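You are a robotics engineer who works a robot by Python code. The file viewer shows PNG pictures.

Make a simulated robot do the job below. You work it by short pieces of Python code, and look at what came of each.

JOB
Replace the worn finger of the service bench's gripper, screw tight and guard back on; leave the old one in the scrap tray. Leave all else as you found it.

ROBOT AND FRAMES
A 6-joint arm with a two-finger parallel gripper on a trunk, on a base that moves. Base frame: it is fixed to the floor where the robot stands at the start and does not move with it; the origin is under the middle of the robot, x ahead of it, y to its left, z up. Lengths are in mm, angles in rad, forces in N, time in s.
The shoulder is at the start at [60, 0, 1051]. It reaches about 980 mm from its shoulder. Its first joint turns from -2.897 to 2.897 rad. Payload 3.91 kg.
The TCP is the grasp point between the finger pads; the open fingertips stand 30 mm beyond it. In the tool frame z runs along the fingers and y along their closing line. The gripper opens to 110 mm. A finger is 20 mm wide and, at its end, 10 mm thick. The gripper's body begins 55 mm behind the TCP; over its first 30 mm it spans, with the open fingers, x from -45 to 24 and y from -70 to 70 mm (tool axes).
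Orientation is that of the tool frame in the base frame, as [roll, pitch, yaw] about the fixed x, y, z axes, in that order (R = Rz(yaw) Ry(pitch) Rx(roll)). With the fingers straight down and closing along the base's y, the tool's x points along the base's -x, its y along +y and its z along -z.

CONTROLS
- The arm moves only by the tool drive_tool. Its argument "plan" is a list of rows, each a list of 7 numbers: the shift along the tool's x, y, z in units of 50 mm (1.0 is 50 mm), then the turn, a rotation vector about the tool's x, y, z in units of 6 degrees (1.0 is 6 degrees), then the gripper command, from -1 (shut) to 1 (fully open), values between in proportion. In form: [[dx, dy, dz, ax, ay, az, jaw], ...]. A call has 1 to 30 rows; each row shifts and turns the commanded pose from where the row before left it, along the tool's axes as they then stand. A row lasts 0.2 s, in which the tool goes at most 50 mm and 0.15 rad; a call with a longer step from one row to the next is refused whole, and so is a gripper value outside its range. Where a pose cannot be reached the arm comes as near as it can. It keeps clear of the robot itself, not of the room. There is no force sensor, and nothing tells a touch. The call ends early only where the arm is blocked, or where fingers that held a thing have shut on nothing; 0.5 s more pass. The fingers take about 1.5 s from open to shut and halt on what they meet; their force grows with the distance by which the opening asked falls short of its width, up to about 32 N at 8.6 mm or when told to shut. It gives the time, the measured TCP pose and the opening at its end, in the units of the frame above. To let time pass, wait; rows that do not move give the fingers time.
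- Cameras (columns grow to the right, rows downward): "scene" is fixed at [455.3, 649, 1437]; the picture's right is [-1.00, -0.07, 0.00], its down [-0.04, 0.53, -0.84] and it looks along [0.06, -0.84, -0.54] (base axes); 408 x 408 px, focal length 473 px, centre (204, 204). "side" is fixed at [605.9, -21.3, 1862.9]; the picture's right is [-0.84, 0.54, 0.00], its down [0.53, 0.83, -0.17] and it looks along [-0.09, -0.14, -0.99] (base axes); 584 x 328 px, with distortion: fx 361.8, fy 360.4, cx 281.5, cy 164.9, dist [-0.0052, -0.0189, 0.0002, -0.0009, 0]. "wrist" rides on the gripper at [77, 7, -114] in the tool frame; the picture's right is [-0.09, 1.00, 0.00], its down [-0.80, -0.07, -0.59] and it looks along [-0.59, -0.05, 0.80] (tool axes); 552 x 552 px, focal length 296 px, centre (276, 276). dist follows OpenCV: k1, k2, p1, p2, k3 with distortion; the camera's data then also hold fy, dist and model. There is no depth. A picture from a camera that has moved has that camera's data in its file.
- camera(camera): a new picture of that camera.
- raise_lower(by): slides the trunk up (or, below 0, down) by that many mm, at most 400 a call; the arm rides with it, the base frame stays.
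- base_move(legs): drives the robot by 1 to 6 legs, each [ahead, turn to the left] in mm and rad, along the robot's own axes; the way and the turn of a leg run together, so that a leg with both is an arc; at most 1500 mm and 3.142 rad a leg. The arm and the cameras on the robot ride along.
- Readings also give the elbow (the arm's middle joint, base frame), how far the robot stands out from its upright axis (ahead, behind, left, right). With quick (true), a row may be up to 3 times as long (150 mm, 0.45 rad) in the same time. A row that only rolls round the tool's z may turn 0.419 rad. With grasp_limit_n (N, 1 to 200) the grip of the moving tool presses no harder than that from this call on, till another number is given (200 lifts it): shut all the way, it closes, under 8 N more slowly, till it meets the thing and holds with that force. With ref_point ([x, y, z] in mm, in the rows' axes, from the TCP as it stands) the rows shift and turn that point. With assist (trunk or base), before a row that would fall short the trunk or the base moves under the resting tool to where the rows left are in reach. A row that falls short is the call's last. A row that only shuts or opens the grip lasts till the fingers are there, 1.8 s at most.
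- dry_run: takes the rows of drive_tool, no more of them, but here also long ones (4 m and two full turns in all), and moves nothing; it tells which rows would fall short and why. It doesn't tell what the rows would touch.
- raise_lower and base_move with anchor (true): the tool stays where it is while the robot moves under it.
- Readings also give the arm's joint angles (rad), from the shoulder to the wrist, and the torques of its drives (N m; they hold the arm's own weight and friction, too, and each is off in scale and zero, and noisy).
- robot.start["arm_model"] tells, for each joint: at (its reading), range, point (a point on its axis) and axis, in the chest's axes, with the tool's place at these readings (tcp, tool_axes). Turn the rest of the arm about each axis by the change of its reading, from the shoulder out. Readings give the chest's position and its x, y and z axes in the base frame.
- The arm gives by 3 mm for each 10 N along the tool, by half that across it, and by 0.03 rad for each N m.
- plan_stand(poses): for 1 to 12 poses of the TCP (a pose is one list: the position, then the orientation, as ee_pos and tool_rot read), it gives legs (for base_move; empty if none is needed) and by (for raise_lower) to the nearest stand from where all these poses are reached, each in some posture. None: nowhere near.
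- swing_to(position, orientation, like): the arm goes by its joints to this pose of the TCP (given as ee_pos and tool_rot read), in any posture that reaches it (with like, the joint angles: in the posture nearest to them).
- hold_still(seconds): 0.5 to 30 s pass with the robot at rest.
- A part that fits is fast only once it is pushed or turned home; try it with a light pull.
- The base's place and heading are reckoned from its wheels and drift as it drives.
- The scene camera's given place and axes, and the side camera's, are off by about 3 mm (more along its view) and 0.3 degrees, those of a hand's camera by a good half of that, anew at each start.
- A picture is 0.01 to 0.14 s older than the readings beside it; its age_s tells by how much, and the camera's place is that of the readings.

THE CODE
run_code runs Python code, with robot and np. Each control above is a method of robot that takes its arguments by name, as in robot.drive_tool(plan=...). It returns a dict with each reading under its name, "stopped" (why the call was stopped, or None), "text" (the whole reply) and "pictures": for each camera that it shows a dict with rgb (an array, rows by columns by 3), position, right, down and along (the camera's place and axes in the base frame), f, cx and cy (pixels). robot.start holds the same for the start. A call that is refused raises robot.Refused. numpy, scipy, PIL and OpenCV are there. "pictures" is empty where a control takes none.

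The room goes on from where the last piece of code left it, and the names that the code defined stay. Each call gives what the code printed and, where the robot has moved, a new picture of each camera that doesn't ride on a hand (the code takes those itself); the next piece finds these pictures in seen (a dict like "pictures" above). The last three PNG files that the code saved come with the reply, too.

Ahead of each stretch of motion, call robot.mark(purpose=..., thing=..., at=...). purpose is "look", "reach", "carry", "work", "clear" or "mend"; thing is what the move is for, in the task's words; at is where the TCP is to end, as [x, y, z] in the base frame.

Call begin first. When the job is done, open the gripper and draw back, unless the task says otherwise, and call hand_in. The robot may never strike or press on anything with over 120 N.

Request:
begin()

```text
The code runs in /workdir/runs/start0.
time_s: 0.0
ee_pos: [223.0, -277.2, 1134.3]
tool_rot: [-3.141, -0.001, -3.141]
width: 110.0
joint angles: [1.04, -0.176, 0.0, 2.152, 0.0, 1.166, -1.04]
joint torques: [-0.18, -6.5, 0.19, -8.87, -0.01, 0.02, 0.0]
elbow: [45.7, 28.4, 1452.7]
trunk travel left (down, up): [-476.0, 134.0]
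robot x, y, heading: [1.9, -2.6, 0.001]
stands out: [276.0, 260.0, 263.0, 348.0]
chest position: [-0.5, 0.5, 1050.4]
chest axes: [[1.0, 0.0, 0.0], [0.0, 1.0, 0.0], [0.0, 0.0, 1.0]]
at 0 s; pictures: scene, side
```

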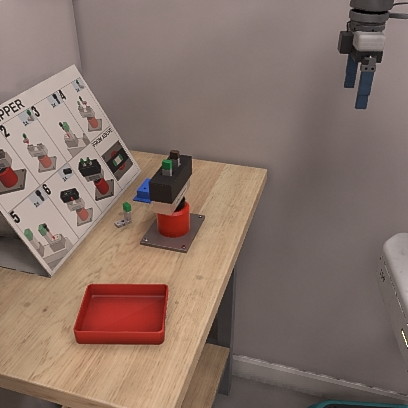

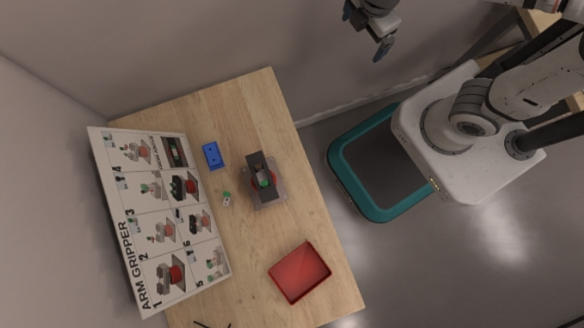

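```python
from PIL import Image
import cv2
print(robot.start.keys())
print(robot.start['arm_model'])
print(robot.start['text'])
def save(im,name,scale=1,crop=None):
    if crop: im=im[crop[1]:crop[3],crop[0]:crop[2]]
    im=cv2.resize(im,None,fx=scale,fy=scale,interpolation=cv2.INTER_CUBIC)
    Image.fromarray(im).save(name)
P={}
for c in ['scene','side','wrist']:
    r=robot.camera(camera=c); P[c]=r['pictures'][c]
    print({k:v for k,v in P[c].items() if k!='rgb'})
save(P['scene']['rgb'],'a.png',4,(0,50,280,370))
save(P['side']['rgb'],'b.png',4,(70,50,380,328))
save(P['wrist']['rgb'],'c.png',2)
```

```text
dict_keys(['stopped', 'text', 'time_s', 'ee_pos', 'tool_rot', 'width', 'joint angles', 'joint torques', 'elbow', 'trunk travel left (down, up)', 'robot x, y, heading', 'stands out', 'chest position', 'chest axes', 'pictures', 'arm_model'])
{'at': [1.03987, -0.17645, 0.0, 2.15182, 0.0, 1.16623, -1.03987], 'range': [[-2.86234, 2.86234], [-1.46608, 2.05949], [0.0, 0.0], [0.03491, 2.56563], [-2.86234, 2.86234], [-2.00713, 2.00713], [-3.00197, 3.00197]], 'point': [[60.0, 0.0, -159.8], [60.0, 0.0, 0.2], [49.4, 18.2, 118.3], [43.3, 28.5, 400.6], [105.9, -78.2, 388.7], [223.0, -277.7, 289.7], [223.0, -277.7, 219.7]], 'axis': [[0.0, 0.0, -1.0], [0.8624, 0.5063, 0.0], [0.0, 0.0, 0.0], [0.8624, 0.5063, 0.0], [0.4654, -0.7927, -0.3937], [0.8624, 0.5063, -0.0001], [-0.0001, 0.0, -1.0]], 'slides': [False, False, False, False, False, False, False], 'tcp': [223.0, -277.7, 84.7], 'tool_axes': [[-1.0, 0.0001, 0.0001], [0.0001, 1.0, 0.0], [-0.0001, 0.0, -1.0]]}
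time_s: 0.0
ee_pos: [223.0, -277.2, 1134.3]
tool_rot: [-3.141, -0.001, -3.141]
width: 110.0
joint angles: [1.04, -0.176, 0.0, 2.152, 0.0, 1.166, -1.04]
joint torques: [-0.18, -6.5, 0.19, -8.87, -0.01, 0.02, 0.0]
elbow: [45.7, 28.4, 1452.7]
trunk travel left (down, up): [-476.0, 134.0]
robot x, y, heading: [1.9, -2.6, 0.001]
stands out: [276.0, 260.0, 263.0, 348.0]
chest position: [-0.5, 0.5, 1050.4]
chest axes: [[1.0, 0.0, 0.0], [0.0, 1.0, 0.0], [0.0, 0.0, 1.0]]
{'position': array([ 455.3,  649. , 1437. ]), 'right': array([-0.9972, -0.0745,  0.    ]), 'down': array([-0.0399,  0.5346, -0.8441]), 'along': array([ 0.0629, -0.8418, -0.5361]), 'f': 473.3, 'cx': 204.0, 'cy': 204.0, 'age_s': 0.036}
{'position': array([ 605.9,  -21.3, 1862.9]), 'right': array([-0.8423,  0.539 ,  0.    ]), 'down': array([ 0.5311,  0.83  , -0.1705]), 'along': array([-0.0919, -0.1436, -0.9854]), 'f': 361.8, 'cx': 281.5, 'cy': 164.9, 'fy': 360.4, 'dist': array([-0.0052, -0.0189,  0.0002, -0.0009,  0.    ]), 'model': 'radial', 'age_s': 0.026}
{'position': array([ 145.1, -271.3, 1248.3]), 'right': array([8.760e-02, 9.961e-01, 5.000e-04]), 'down': array([ 0.8009, -0.0707,  0.5946]), 'along': array([ 0.5923, -0.0517, -0.804 ]), 'f': 296.2, 'cx': 276.0, 'cy': 276.0, 'age_s': 0.047}
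at 0 s; pictures: a.png, b.png, c.png
```

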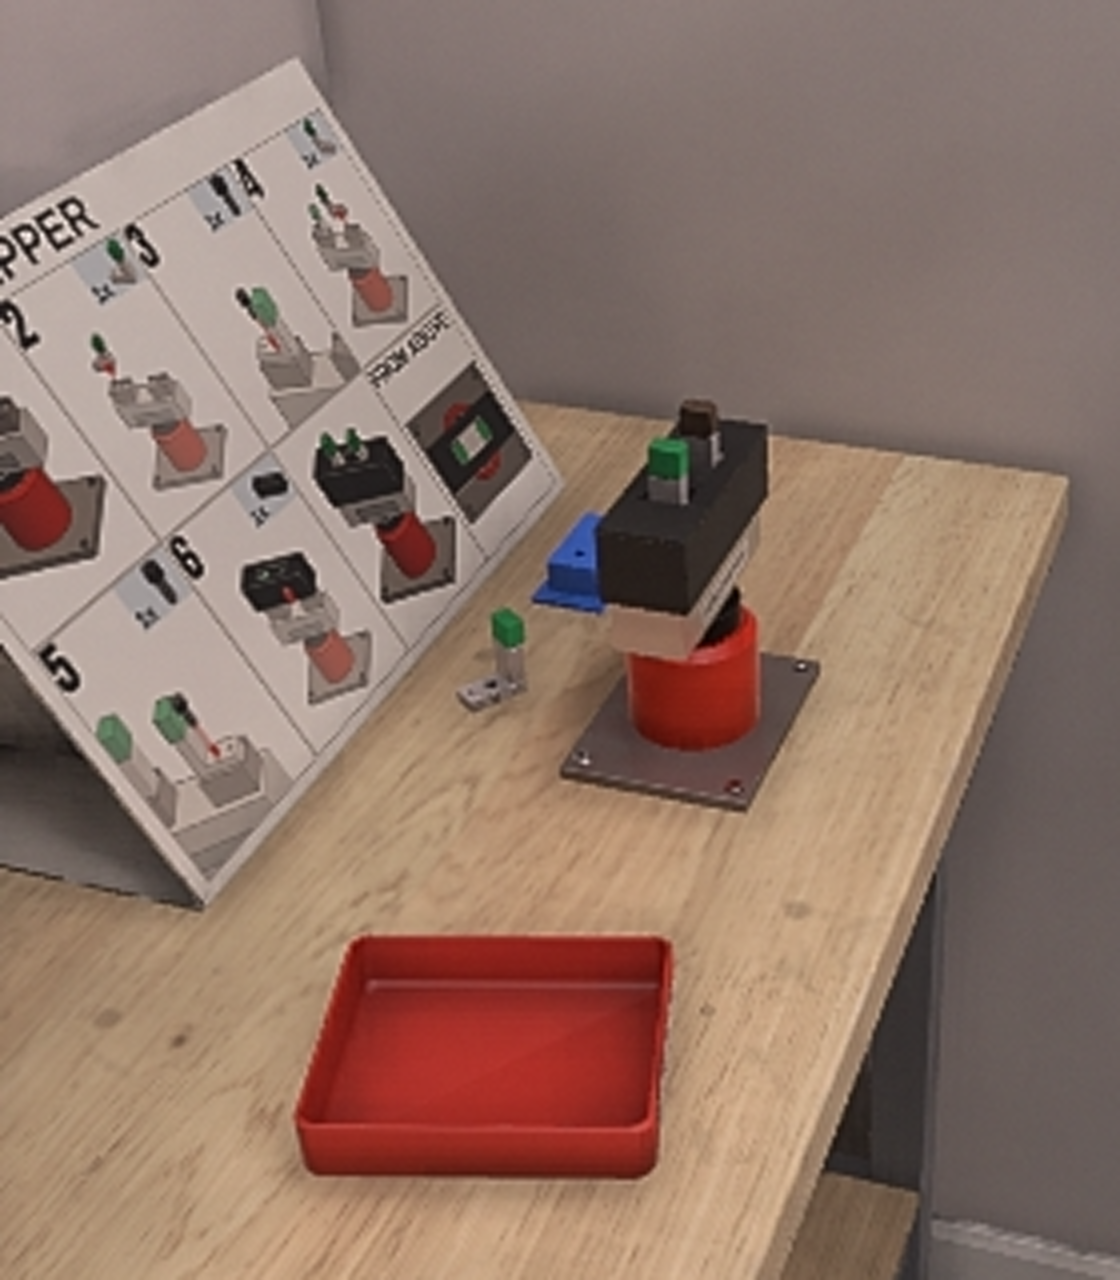

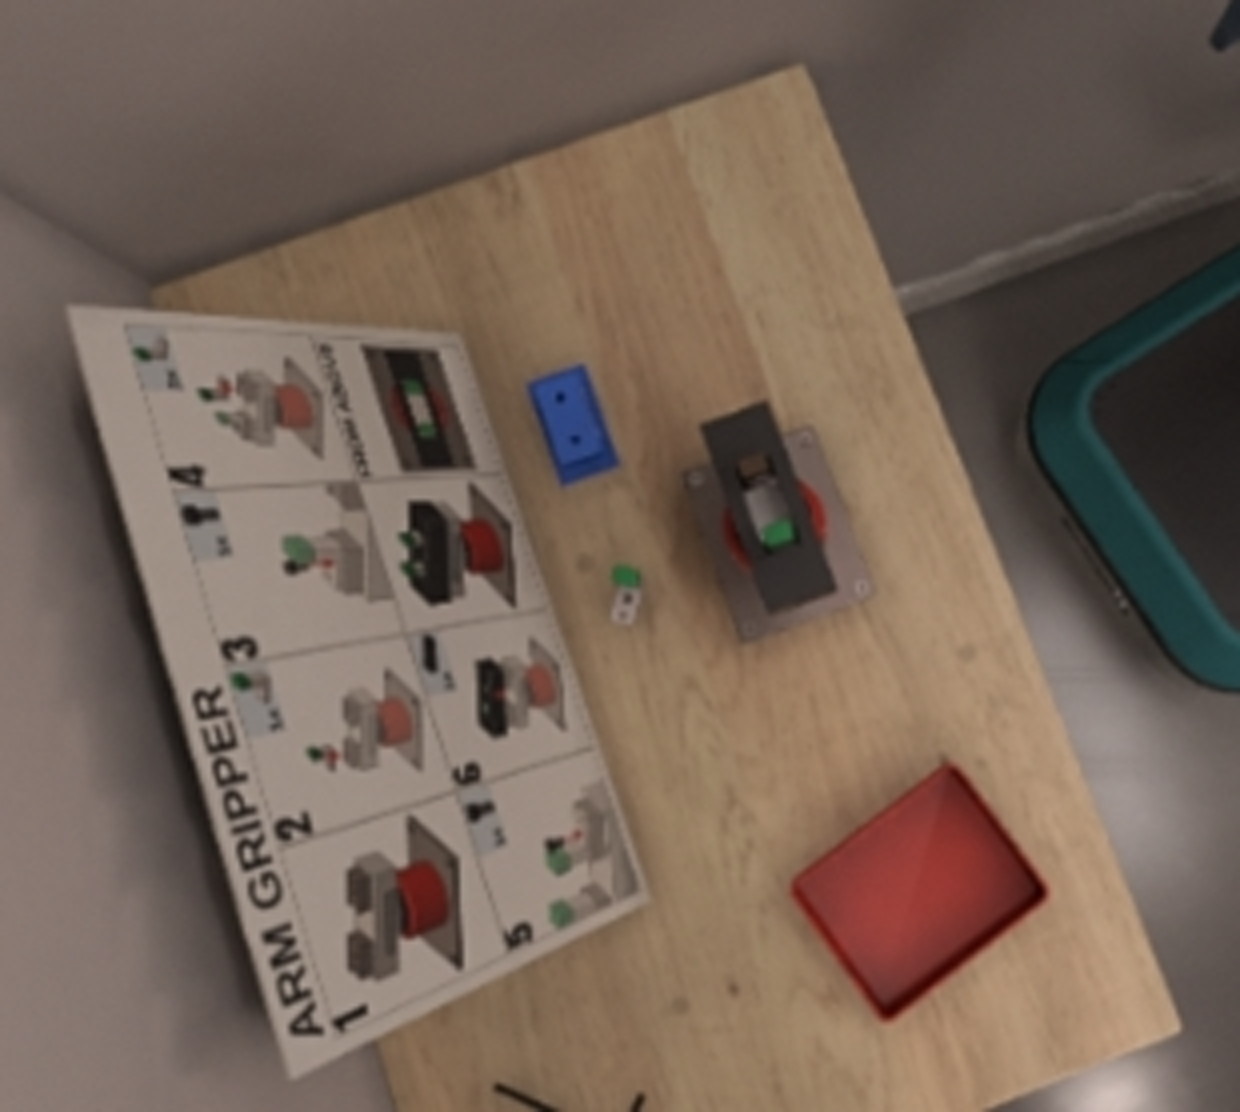

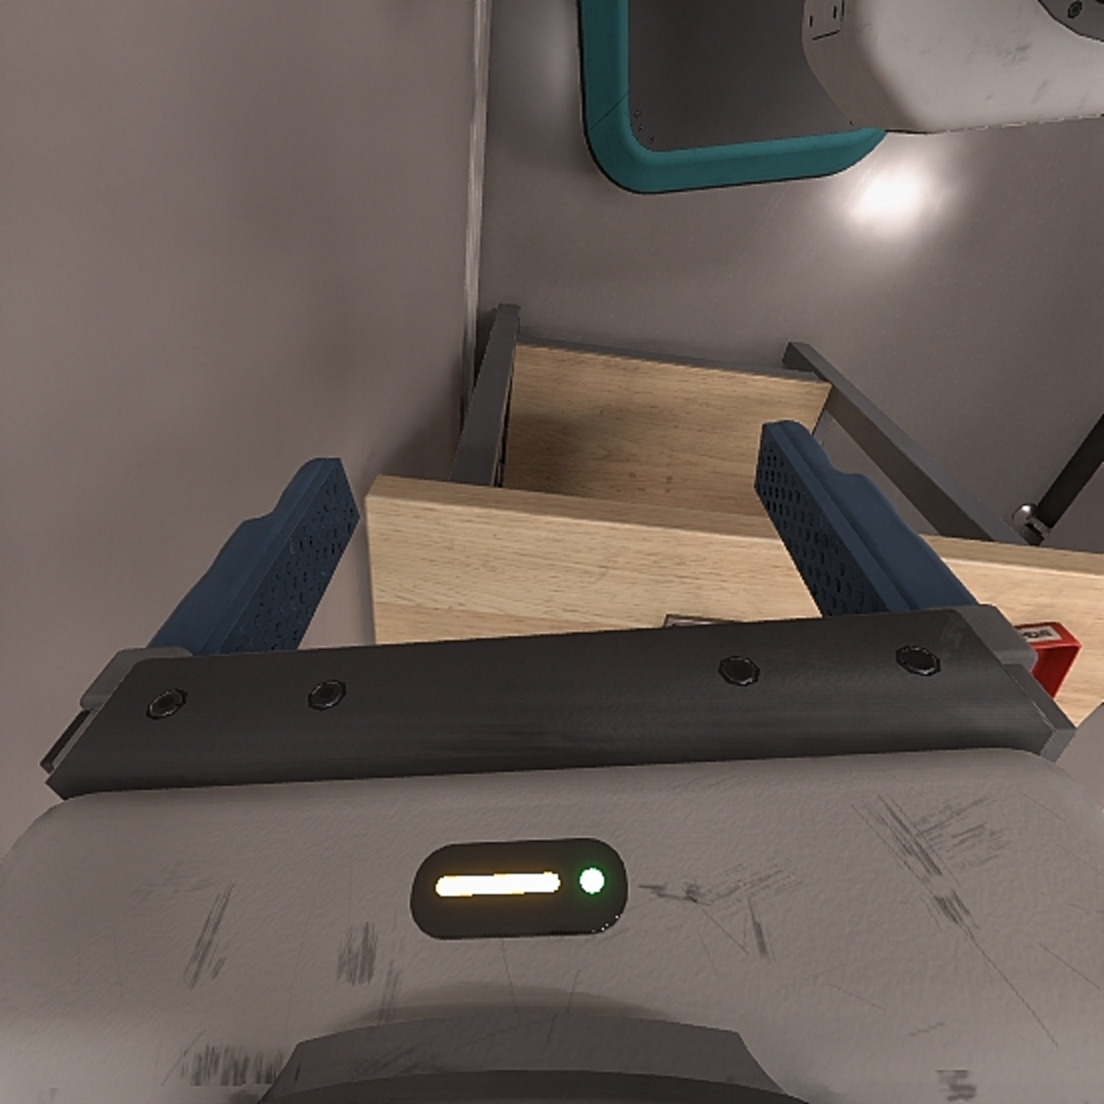

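```python
def avg(c,n=12):
    ims=[]
    for i in range(n):
        p=robot.camera(camera=c)['pictures'][c]; ims.append(p['rgb'].astype(float))
    q=dict(p); q['rgb']=np.clip(np.mean(ims,0)+.5,0,255).astype(np.uint8); q['sd']=np.std(ims,0).mean()
    return q
S0=avg('scene'); D0=avg('side'); print(S0['sd'],D0['sd'])
def ray(p,u,v):
    fy=p.get('fy',p['f'])
    if 'dist' in p:
        K=np.array([[p['f'],0,p['cx']],[0,fy,p['cy']],[0,0,1]])
        x,y=cv2.undistortPoints(np.array([[[u,v]]],float),K,np.array(p['dist']))[0,0]
    else: x,y=(u-p['cx'])/p['f'],(v-p['cy'])/fy
    d=np.array(p['along'])+x*np.array(p['right'])+y*np.array(p['down'])
    return np.array(p['position']),d/np.linalg.norm(d)
def onz(p,u,v,z):
    o,d=ray(p,u,v); return o+d*(z-o[2])/d[2]
def tri(*obs):
    A=np.zeros((3,3));b=np.zeros(3);R=[]
    for p,u,v in obs:
        o,d=ray(p,u,v);M=np.eye(3)-np.outer(d,d);A+=M;b+=M@o;R.append((M,o))
    x=np.linalg.solve(A,b); return x.round(1),[round(float(np.linalg.norm(M@(x-o))),1) for M,o in R]
def proj(p,X):
    X=np.atleast_2d(X)-p['position']
    x=X@p['right']/(X@p['along']);y=X@p['down']/(X@p['along'])
    if 'dist' in p:
        k1,k2,p1,p2,k3=p['dist'];r=x*x+y*y;k=1+k1*r+k2*r*r+k3*r**3
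        x,y=x*k+2*p1*x*y+p2*(r+2*x*x),y*k+p1*(r+2*y*y)+2*p2*x*y
    return np.c_[p['cx']+p['f']*x,p['cy']+p.get('fy',p['f'])*y]
def zoom(p,name,crop,s,grid=10,gamma=1.0,pts=None):
    im=p['rgb'][crop[1]:crop[3],crop[0]:crop[2]]
    im=(255*(im/255.)**gamma).astype(np.uint8)
    im=cv2.resize(im,None,fx=s,fy=s,interpolation=cv2.INTER_CUBIC)
    if grid:
        for u in range((crop[0]//grid+1)*grid,crop[2],grid):
            x=int((u-crop[0])*s); cv2.line(im,(x,0),(x,8),(255,255,0),1); cv2.putText(im,str(u),(x-12,20),0,.4,(255,255,0),1)
        for v in range((crop[1]//grid+1)*grid,crop[3],grid):
            y=int((v-crop[1])*s); cv2.line(im,(0,y),(8,y),(255,255,0),1); cv2.putText(im,str(v),(10,y+4),0,.4,(255,255,0),1)
    if pts is not None:
        for u,v in proj(p,np.array(pts,float)):
            cv2.circle(im,(int((u-crop[0])*s),int((v-crop[1])*s)),2,(255,0,255),-1)
    Image.fromarray(im).save(name)
zoom(S0,'a.png',(105,140,215,260),10,gamma=.8)
zoom(D0,'b.png',(190,130,300,220),11,gamma=.8)
H=cv2.getPerspectiveTransform(np.float32([[142.5,319],[86.5,126],[185,132.5],[232,275]]),np.float32([[0,0],[1400,0],[1400,900],[0,900]]))
Image.fromarray(cv2.warpPerspective(D0['rgb'],H,(1400,900),flags=cv2.INTER_CUBIC)).save('c.png')
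print('table corner',tri((S0,267,169.5),(D0,271,66.5)))
```

```text
0.7822584449829786 0.716551545988118
table corner (array([ 376.2, -434.3,  859.1]), [2.4, 2.4])
at 0 s; pictures: a.png, b.png, c.png
```

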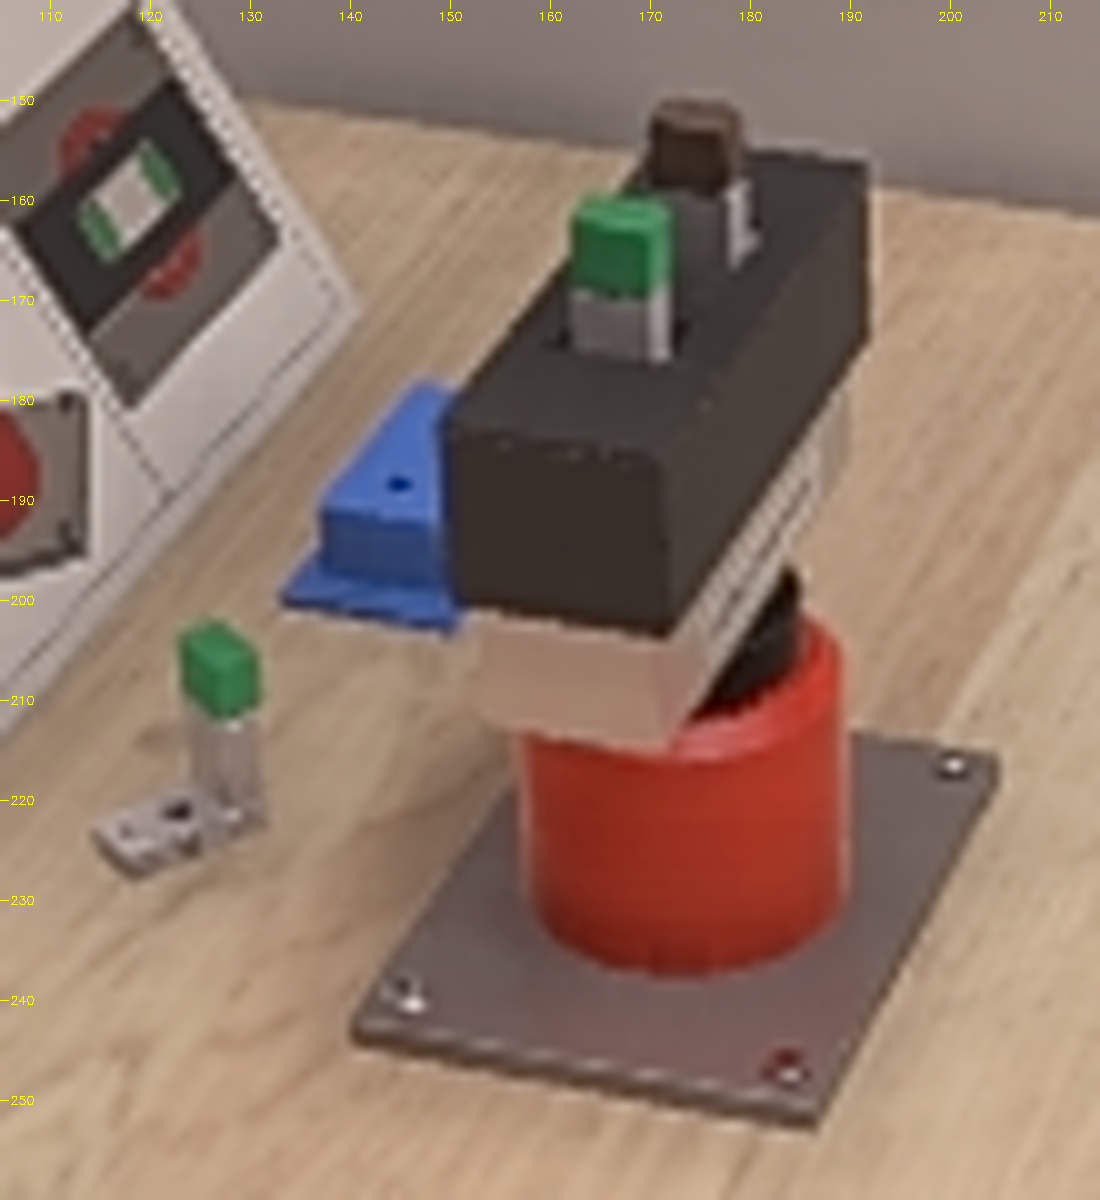

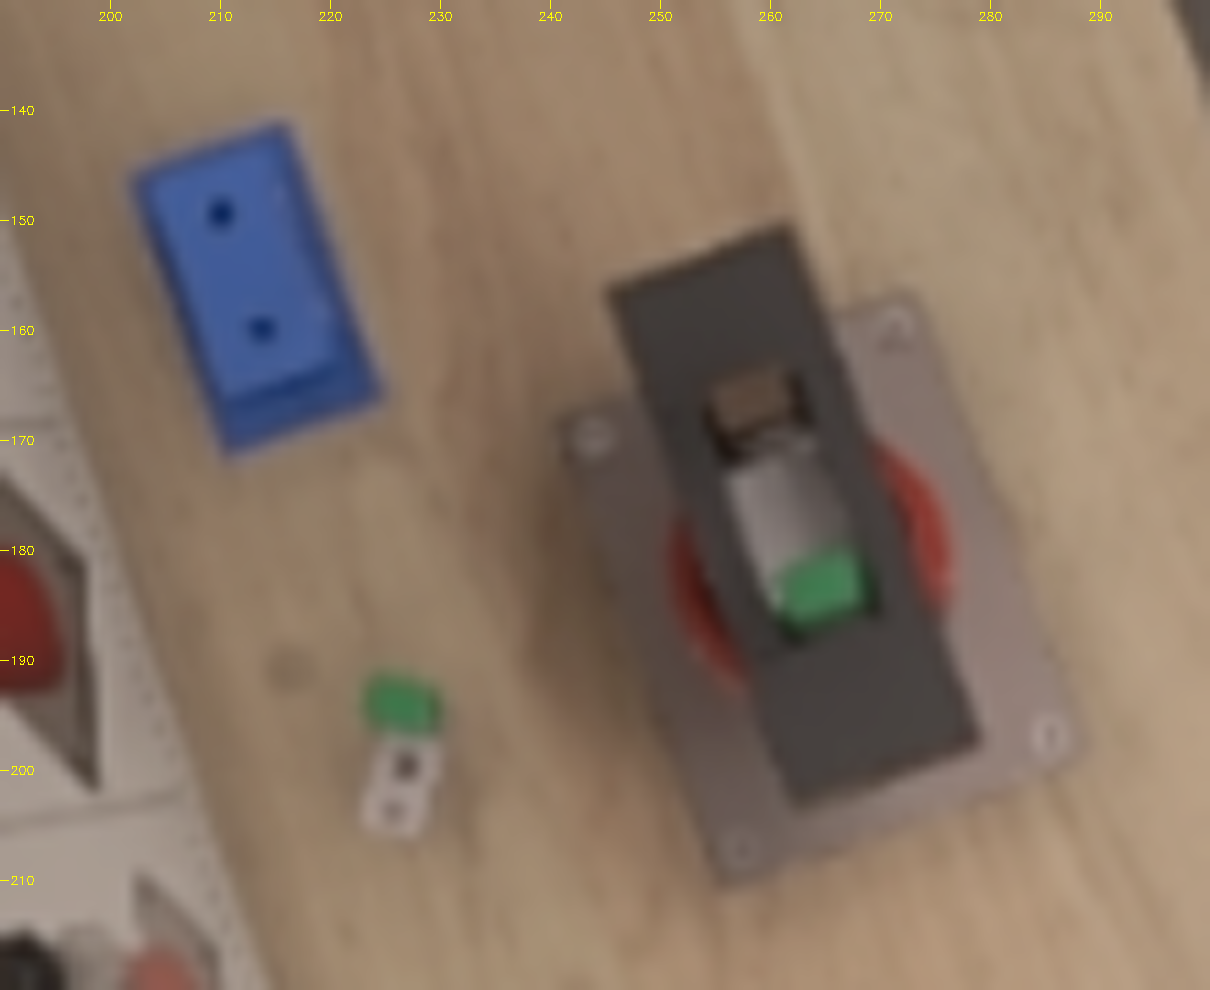

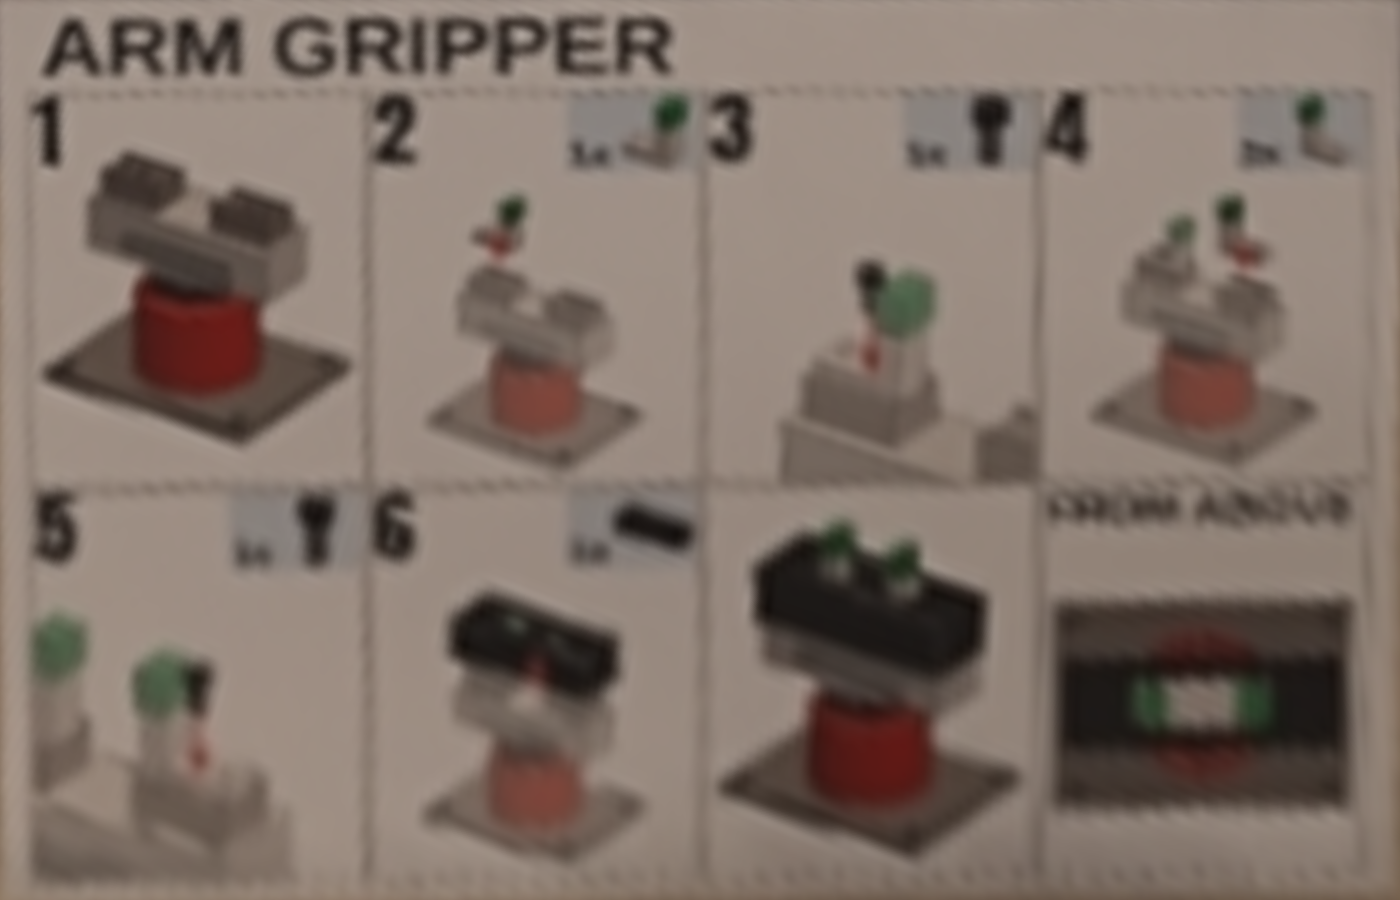

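```python
zoom(D0,'a.png',(150,270,290,328),9,gamma=.8)
zoom(S0,'b.png',(0,240,220,408),5,gamma=.8,grid=20)
zoom(D0,'c.png',(0,0,584,328),3,gamma=.8,grid=50)
G=[((192,156.3),(262,150)),((171.3,185.5),(279.3,197.6)),((149,182),(262,203.7))]
for s,d in G: print('guard',tri((S0,*s),(D0,*d)))
for s,d in [((205,215.5),(273,156)),((186.7,251),(289,198.8)),((140,242),(255,211))]: print('plate',tri((S0,*s),(D0,*d)))
for s,d in [((200,216.6),(271.3,159.5)),((183.5,246.5),(285.3,197)),((145.5,239.5),(257.5,207))]: print('bolt',tri((S0,*s),(D0,*d)))
print('green',tri((S0,167.3,160.7),(D0,264.9,183.6)))
print('brown',tri((S0,174.7,151.3),(D0,258.3,166.3)))
print('spare',tri((S0,127,204.5),(D0,226.3,193.3)))
print('spare hole',tri((S0,123,221),(D0,227,199.6)))
print('blue hole',tri((S0,145,188.5),(D0,213.8,160)))
for uv in [(193.5,321.5),(209,328),(230.5,323.5),(229,328),(365,307),(271,66.5),(108,122),(232,275),(185,133)]: print(uv,onz(D0,*uv,860).round(0))
for uv in [(307,241),(332,273),(292,305),(268,272)]: print('tray',onz(D0,*uv,890).round(0))
print('tray',tri((S0,168,284.5),(D0,307,241)),tri((S0,74,330),(D0,292,305)))
print('board top',tri((S0,75,64.5),(D0,86.5,126)))
```

```text
guard (array([ 544.6, -202.6, 1007. ]), [1.4, 1.4])
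guard (array([ 571. ,  -82.8, 1007.3]), [1.9, 1.9])
guard (array([ 613.3,  -92.7, 1007.3]), [1.8, 1.8])
plate (array([ 518. , -201.1,  865.9]), [1.3, 1.3])
plate (array([545. , -75.8, 865. ]), [1.7, 1.7])
plate (array([641.4, -97.9, 864.9]), [1.9, 1.9])
bolt (array([ 527.9, -195. ,  866.7]), [0.9, 0.9])
bolt (array([551.6, -85.1, 868.6]), [1.2, 1.2])
bolt (array([ 630.4, -103.1,  867.9]), [1.2, 1.2])
green (array([ 582.9, -125.9, 1034.9]), [1.6, 1.6])
brown (array([ 574.4, -168.7, 1033.6]), [1.4, 1.4])
spare (array([ 680.3, -175.8,  902.7]), [1.0, 1.0])
spare hole (array([ 690.2, -165.6,  867.1]), [1.3, 1.3])
blue hole (array([ 662.4, -276.5,  883.1]), [1.8, 1.8])
(193.5, 321.5) [932.  61. 860.]
(209, 328) [906.  96. 860.]
(230.5, 323.5) [853. 117. 860.]
(229, 328) [862. 124. 860.]
(365, 307) [533. 273. 860.]
(271, 66.5) [ 379. -434.  860.]
(108, 122) [ 865. -542.  860.]
(232, 275) [785.  14. 860.]
(185, 133) [ 694. -394.  860.]
tray [569.  45. 890.]
tray [559. 149. 890.]
tray [689. 159. 890.]
tray [697.  57. 890.]
tray (array([565.4,  44.8, 885.4]), [3.1, 3.1]) (array([689.9, 159.6, 888.7]), [0.5, 0.5])
board top (array([ 837.4, -423.5, 1122.4]), [2.4, 2.4])
at 0 s; pictures: a.png, b.png, c.png
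```

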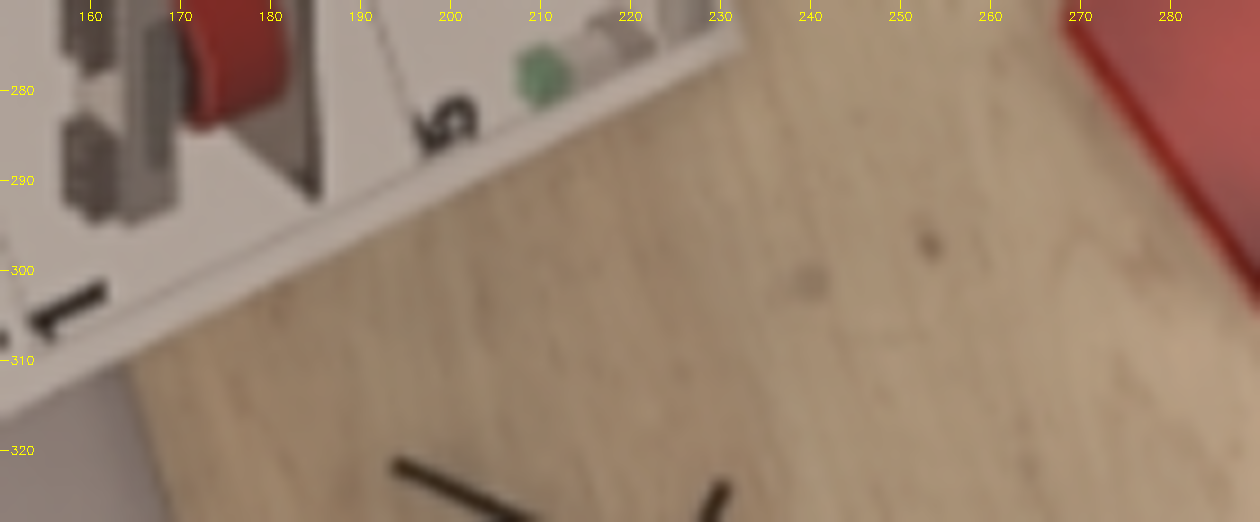

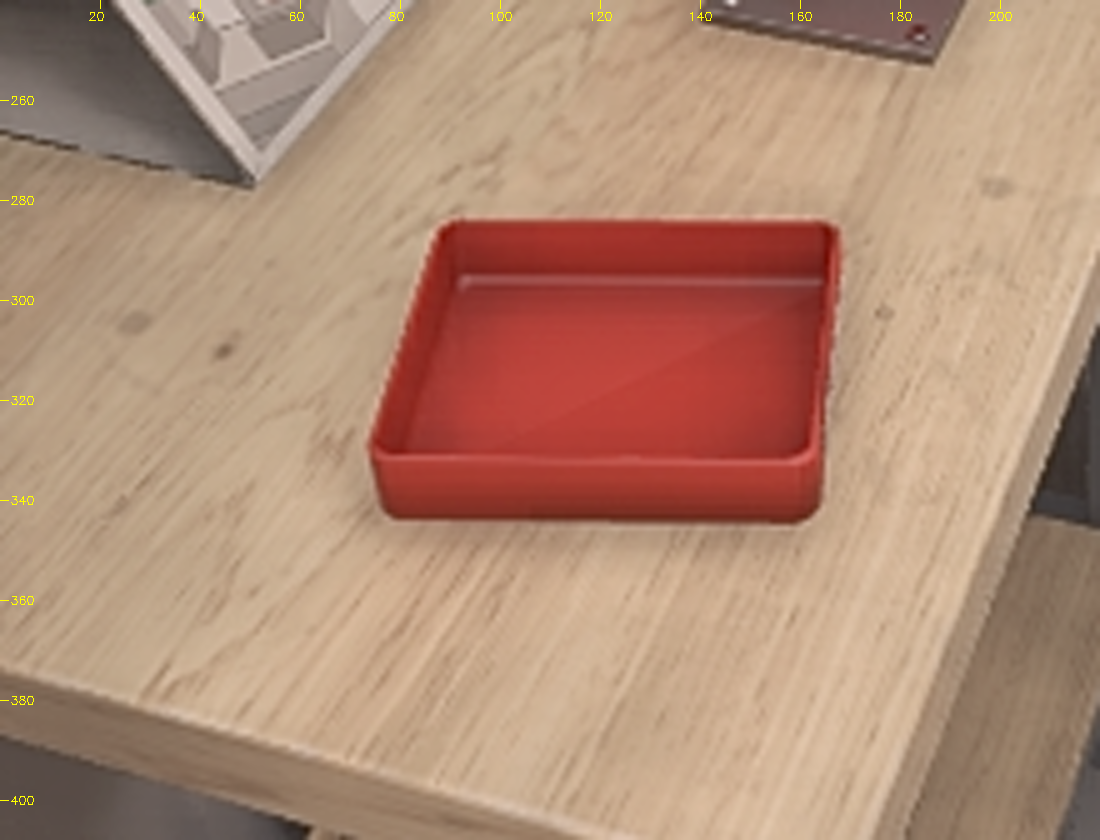

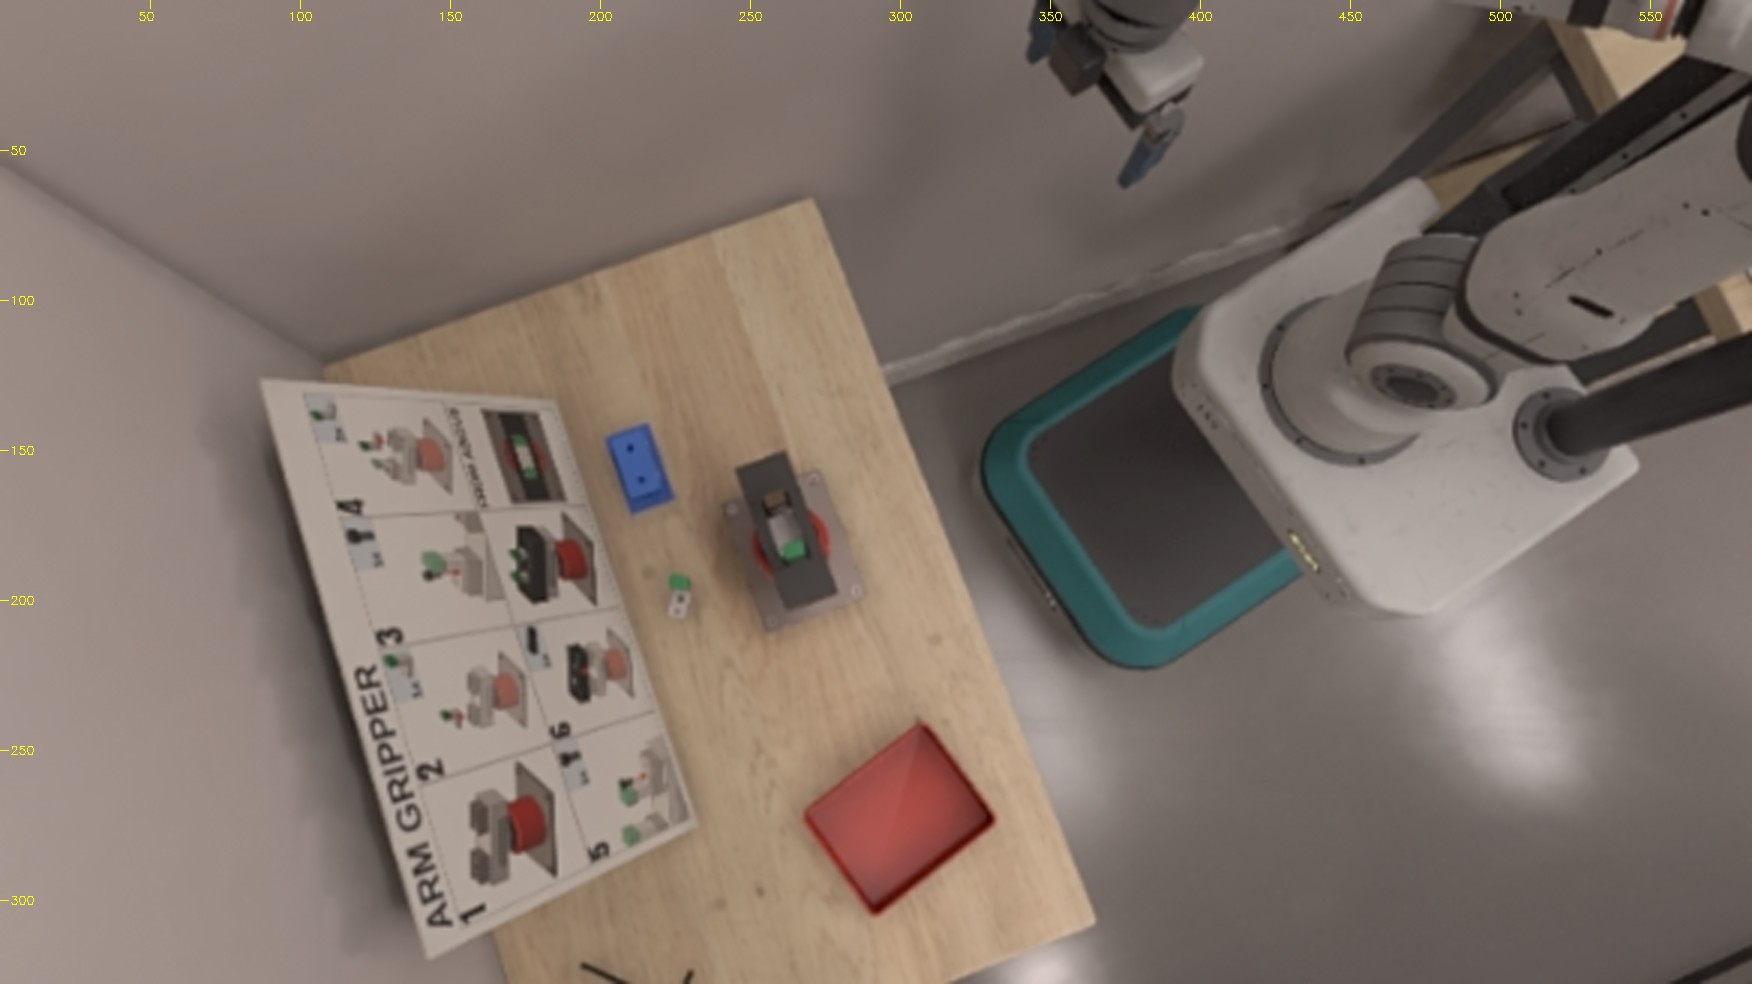

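```python
from scipy.spatial.transform import Rotation as Rot
TH=np.radians(-12.4); C=np.array([579.,-147.6,0])
eu=np.array([np.cos(TH),np.sin(TH),0]); ev=np.array([-np.sin(TH),np.cos(TH),0]); ez=np.array([0,0,1.])
def B(u,v,z): return C+u*eu+v*ev+z*ez
def toB(X): X=np.array(X)-C; return np.array([X@eu,X@ev,X@ez]).round(2)
def Rdown(deg):   # deg: turn about +Z from 'tool x = -ev'
    x=Rot.from_rotvec(ez*np.radians(deg)).apply(-ev); z=-ez
    return Rot.from_matrix(np.c_[x,np.cross(z,x),z])
ST={'p':np.array(robot.start['ee_pos'],float),'R':Rot.from_euler('xyz',robot.start['tool_rot']),'w':110.}
LOG=[]
def mkrows(poses):
    p,R=ST['p'],ST['R'];rows=[]
    for q,Q,w in poses:
        d=R.inv().apply(q-p)/50; a=np.degrees((R.inv()*Q).as_rotvec())/6
        rows.append([*map(float,d),*map(float,a),float(np.clip(w/55-1,-1,1))]); p,R=q,Q
    return rows
def show(r):
    R=Rot.from_euler('xyz',r['tool_rot'])
    print('t',r['time_s'],'stopped',r['stopped'],'uvz',toB(r['ee_pos']),'cmd',toB(ST['p']),'roterr deg',np.degrees((ST['R'].inv()*R).as_rotvec()).round(2),'w',r['width'])
    print('   q',r['joint angles'],'tau',r['joint torques'])
def run(poses,**kw):
    r=robot.drive_tool(plan=mkrows(poses),**kw)
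    ST['p'],ST['R'],ST['w']=np.array(poses[-1][0],float),poses[-1][1],poses[-1][2]
    LOG.append(r); show(r)
    if r['stopped']:
        print(r['text']); ST['p']=np.array(r['ee_pos'],float); ST['R']=Rot.from_euler('xyz',r['tool_rot']); raise RuntimeError('stopped')
    return r
def path(wps,v=45,om=.14,blend=25,ramp=2.0):
    """wps: list of (pos,R,width); corners are rounded, speed ramps up and down"""
    K=[(ST['p'],ST['R'],ST['w'])]+[(np.array(a,float),b,c) for a,b,c in wps]
    def at(s):
        i=min(int(s),len(K)-2);t=s-i;a,b=K[i],K[i+1]
        return a[0]+(b[0]-a[0])*t,a[1]*Rot.from_rotvec((a[1].inv()*b[1]).as_rotvec()*t),a[2]+(b[2]-a[2])*t
    L=[max(np.linalg.norm(K[i+1][0]-K[i][0]),1e-6) for i in range(len(K)-1)]
    def mix(a,b,t): return a[0]+(b[0]-a[0])*t,a[1]*Rot.from_rotvec((a[1].inv()*b[1]).as_rotvec()*t),a[2]+(b[2]-a[2])*t
    def ev_(s):
        for i in range(1,len(K)-1):
            a=min(blend/L[i-1],.45);b=min(blend/L[i],.45)
            if blend>0 and i-a<s<i+b:
                t=(s-i+a)/a/2 if s<i else .5+(s-i)/b/2
                return mix(mix(at(i-a),K[i],t),mix(K[i],at(i+b),t),t)
        return at(s)
    ss=np.linspace(0,len(K)-1,200*(len(K)-1)+1);E=[ev_(s) for s in ss]
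    c=np.r_[0,np.cumsum([max(np.linalg.norm(b[0]-a[0])/v,(a[1].inv()*b[1]).magnitude()/om,1e-9) for a,b in zip(E,E[1:])])]
    n=int(np.ceil(c[-1]+min(ramp,c[-1])));tt=(np.arange(n*20)+.5)/20
    rr=max(min(ramp,c[-1]),1e-3)
    sp=np.minimum(1,np.minimum(tt,n-tt)/rr);cum=np.cumsum(sp)[19::20];cum=cum/cum[-1]*c[-1]
    out=[ev_(np.interp(x,c,ss)) for x in cum]; out[-1]=K[-1]
    return out
def mark(pu,th,p): robot.mark(purpose=pu,thing=th,at=[float(x) for x in p])
R0=Rdown(0)
ps=path([(B(-25,-5,1110),R0,75),(B(0,0,1075),R0,72)],blend=60)
print(len(ps)); print(robot.dry_run(plan=mkrows(ps))['text'])
mark('reach','guard',B(0,0,1010))
r=run(ps)
W1=avg('wrist',6)
zoom(W1,'a.png',(0,0,552,400),2,grid=50,gamma=.8)
```

```text
13
every row is in reach
t 3.1 stopped None uvz [ 1.9700e+00 -5.9000e-01  1.0792e+03] cmd [   0.    0. 1075.] roterr deg [0.15 0.11 0.16] w 71.8
   q [0.278, 0.394, 0.0, 1.613, -0.002, 1.131, -1.627] tau [0.36, -18.51, 0.15, -8.52, 0.1, -0.07, -0.03]
at 3 s; pictures: scene, side, a.png
```

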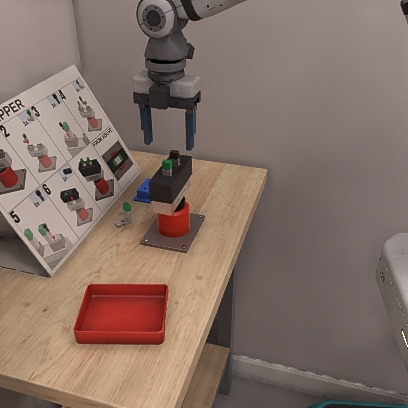

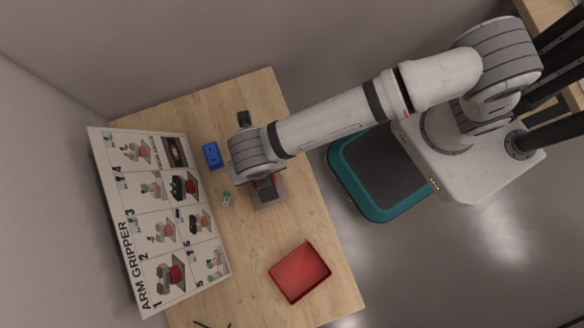

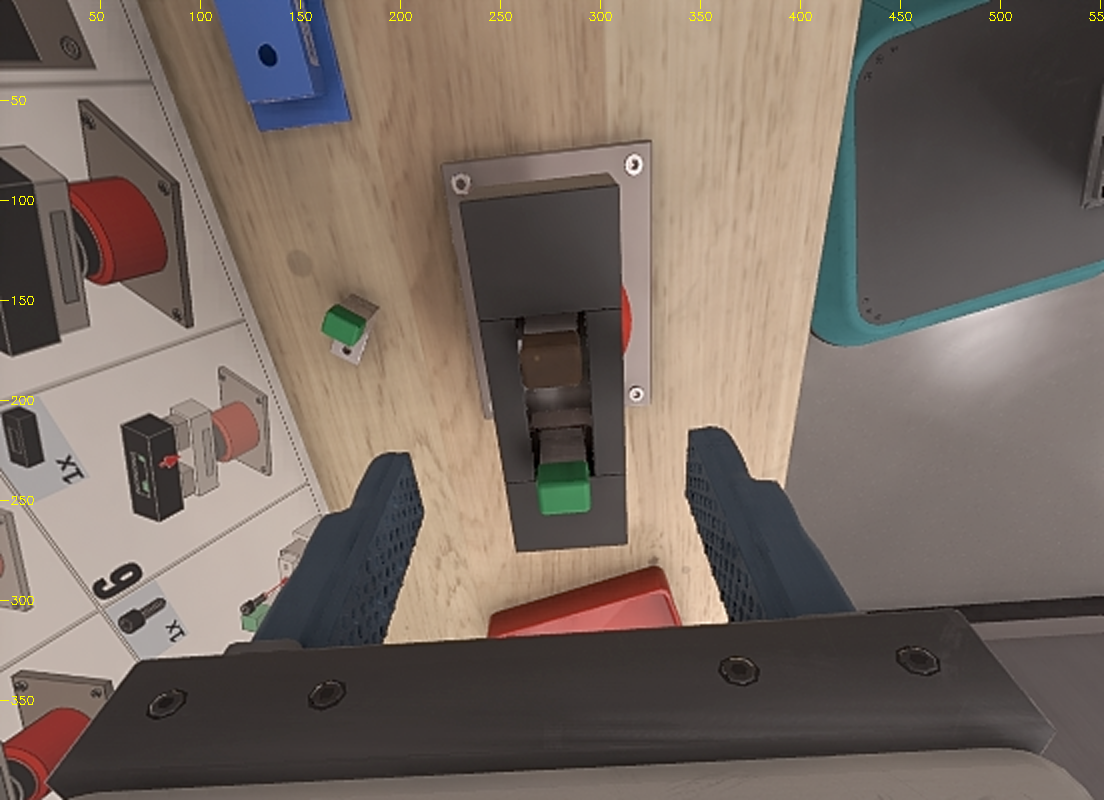

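```python
np.set_printoptions(suppress=True,precision=2)
r=robot.camera(camera='wrist'); print(r['text'])
zoom(W1,'a.png',(210,55,340,290),6,grid=10,gamma=.7)
zoom(W1,'b.png',(0,170,170,340),7,grid=10,gamma=.7)
S1=avg('scene',6)
zoom(S1,'c.png',(115,60,225,220),8,gamma=.7)
```

```text
taken
at 3 s; pictures: a.png, b.png, c.png
```

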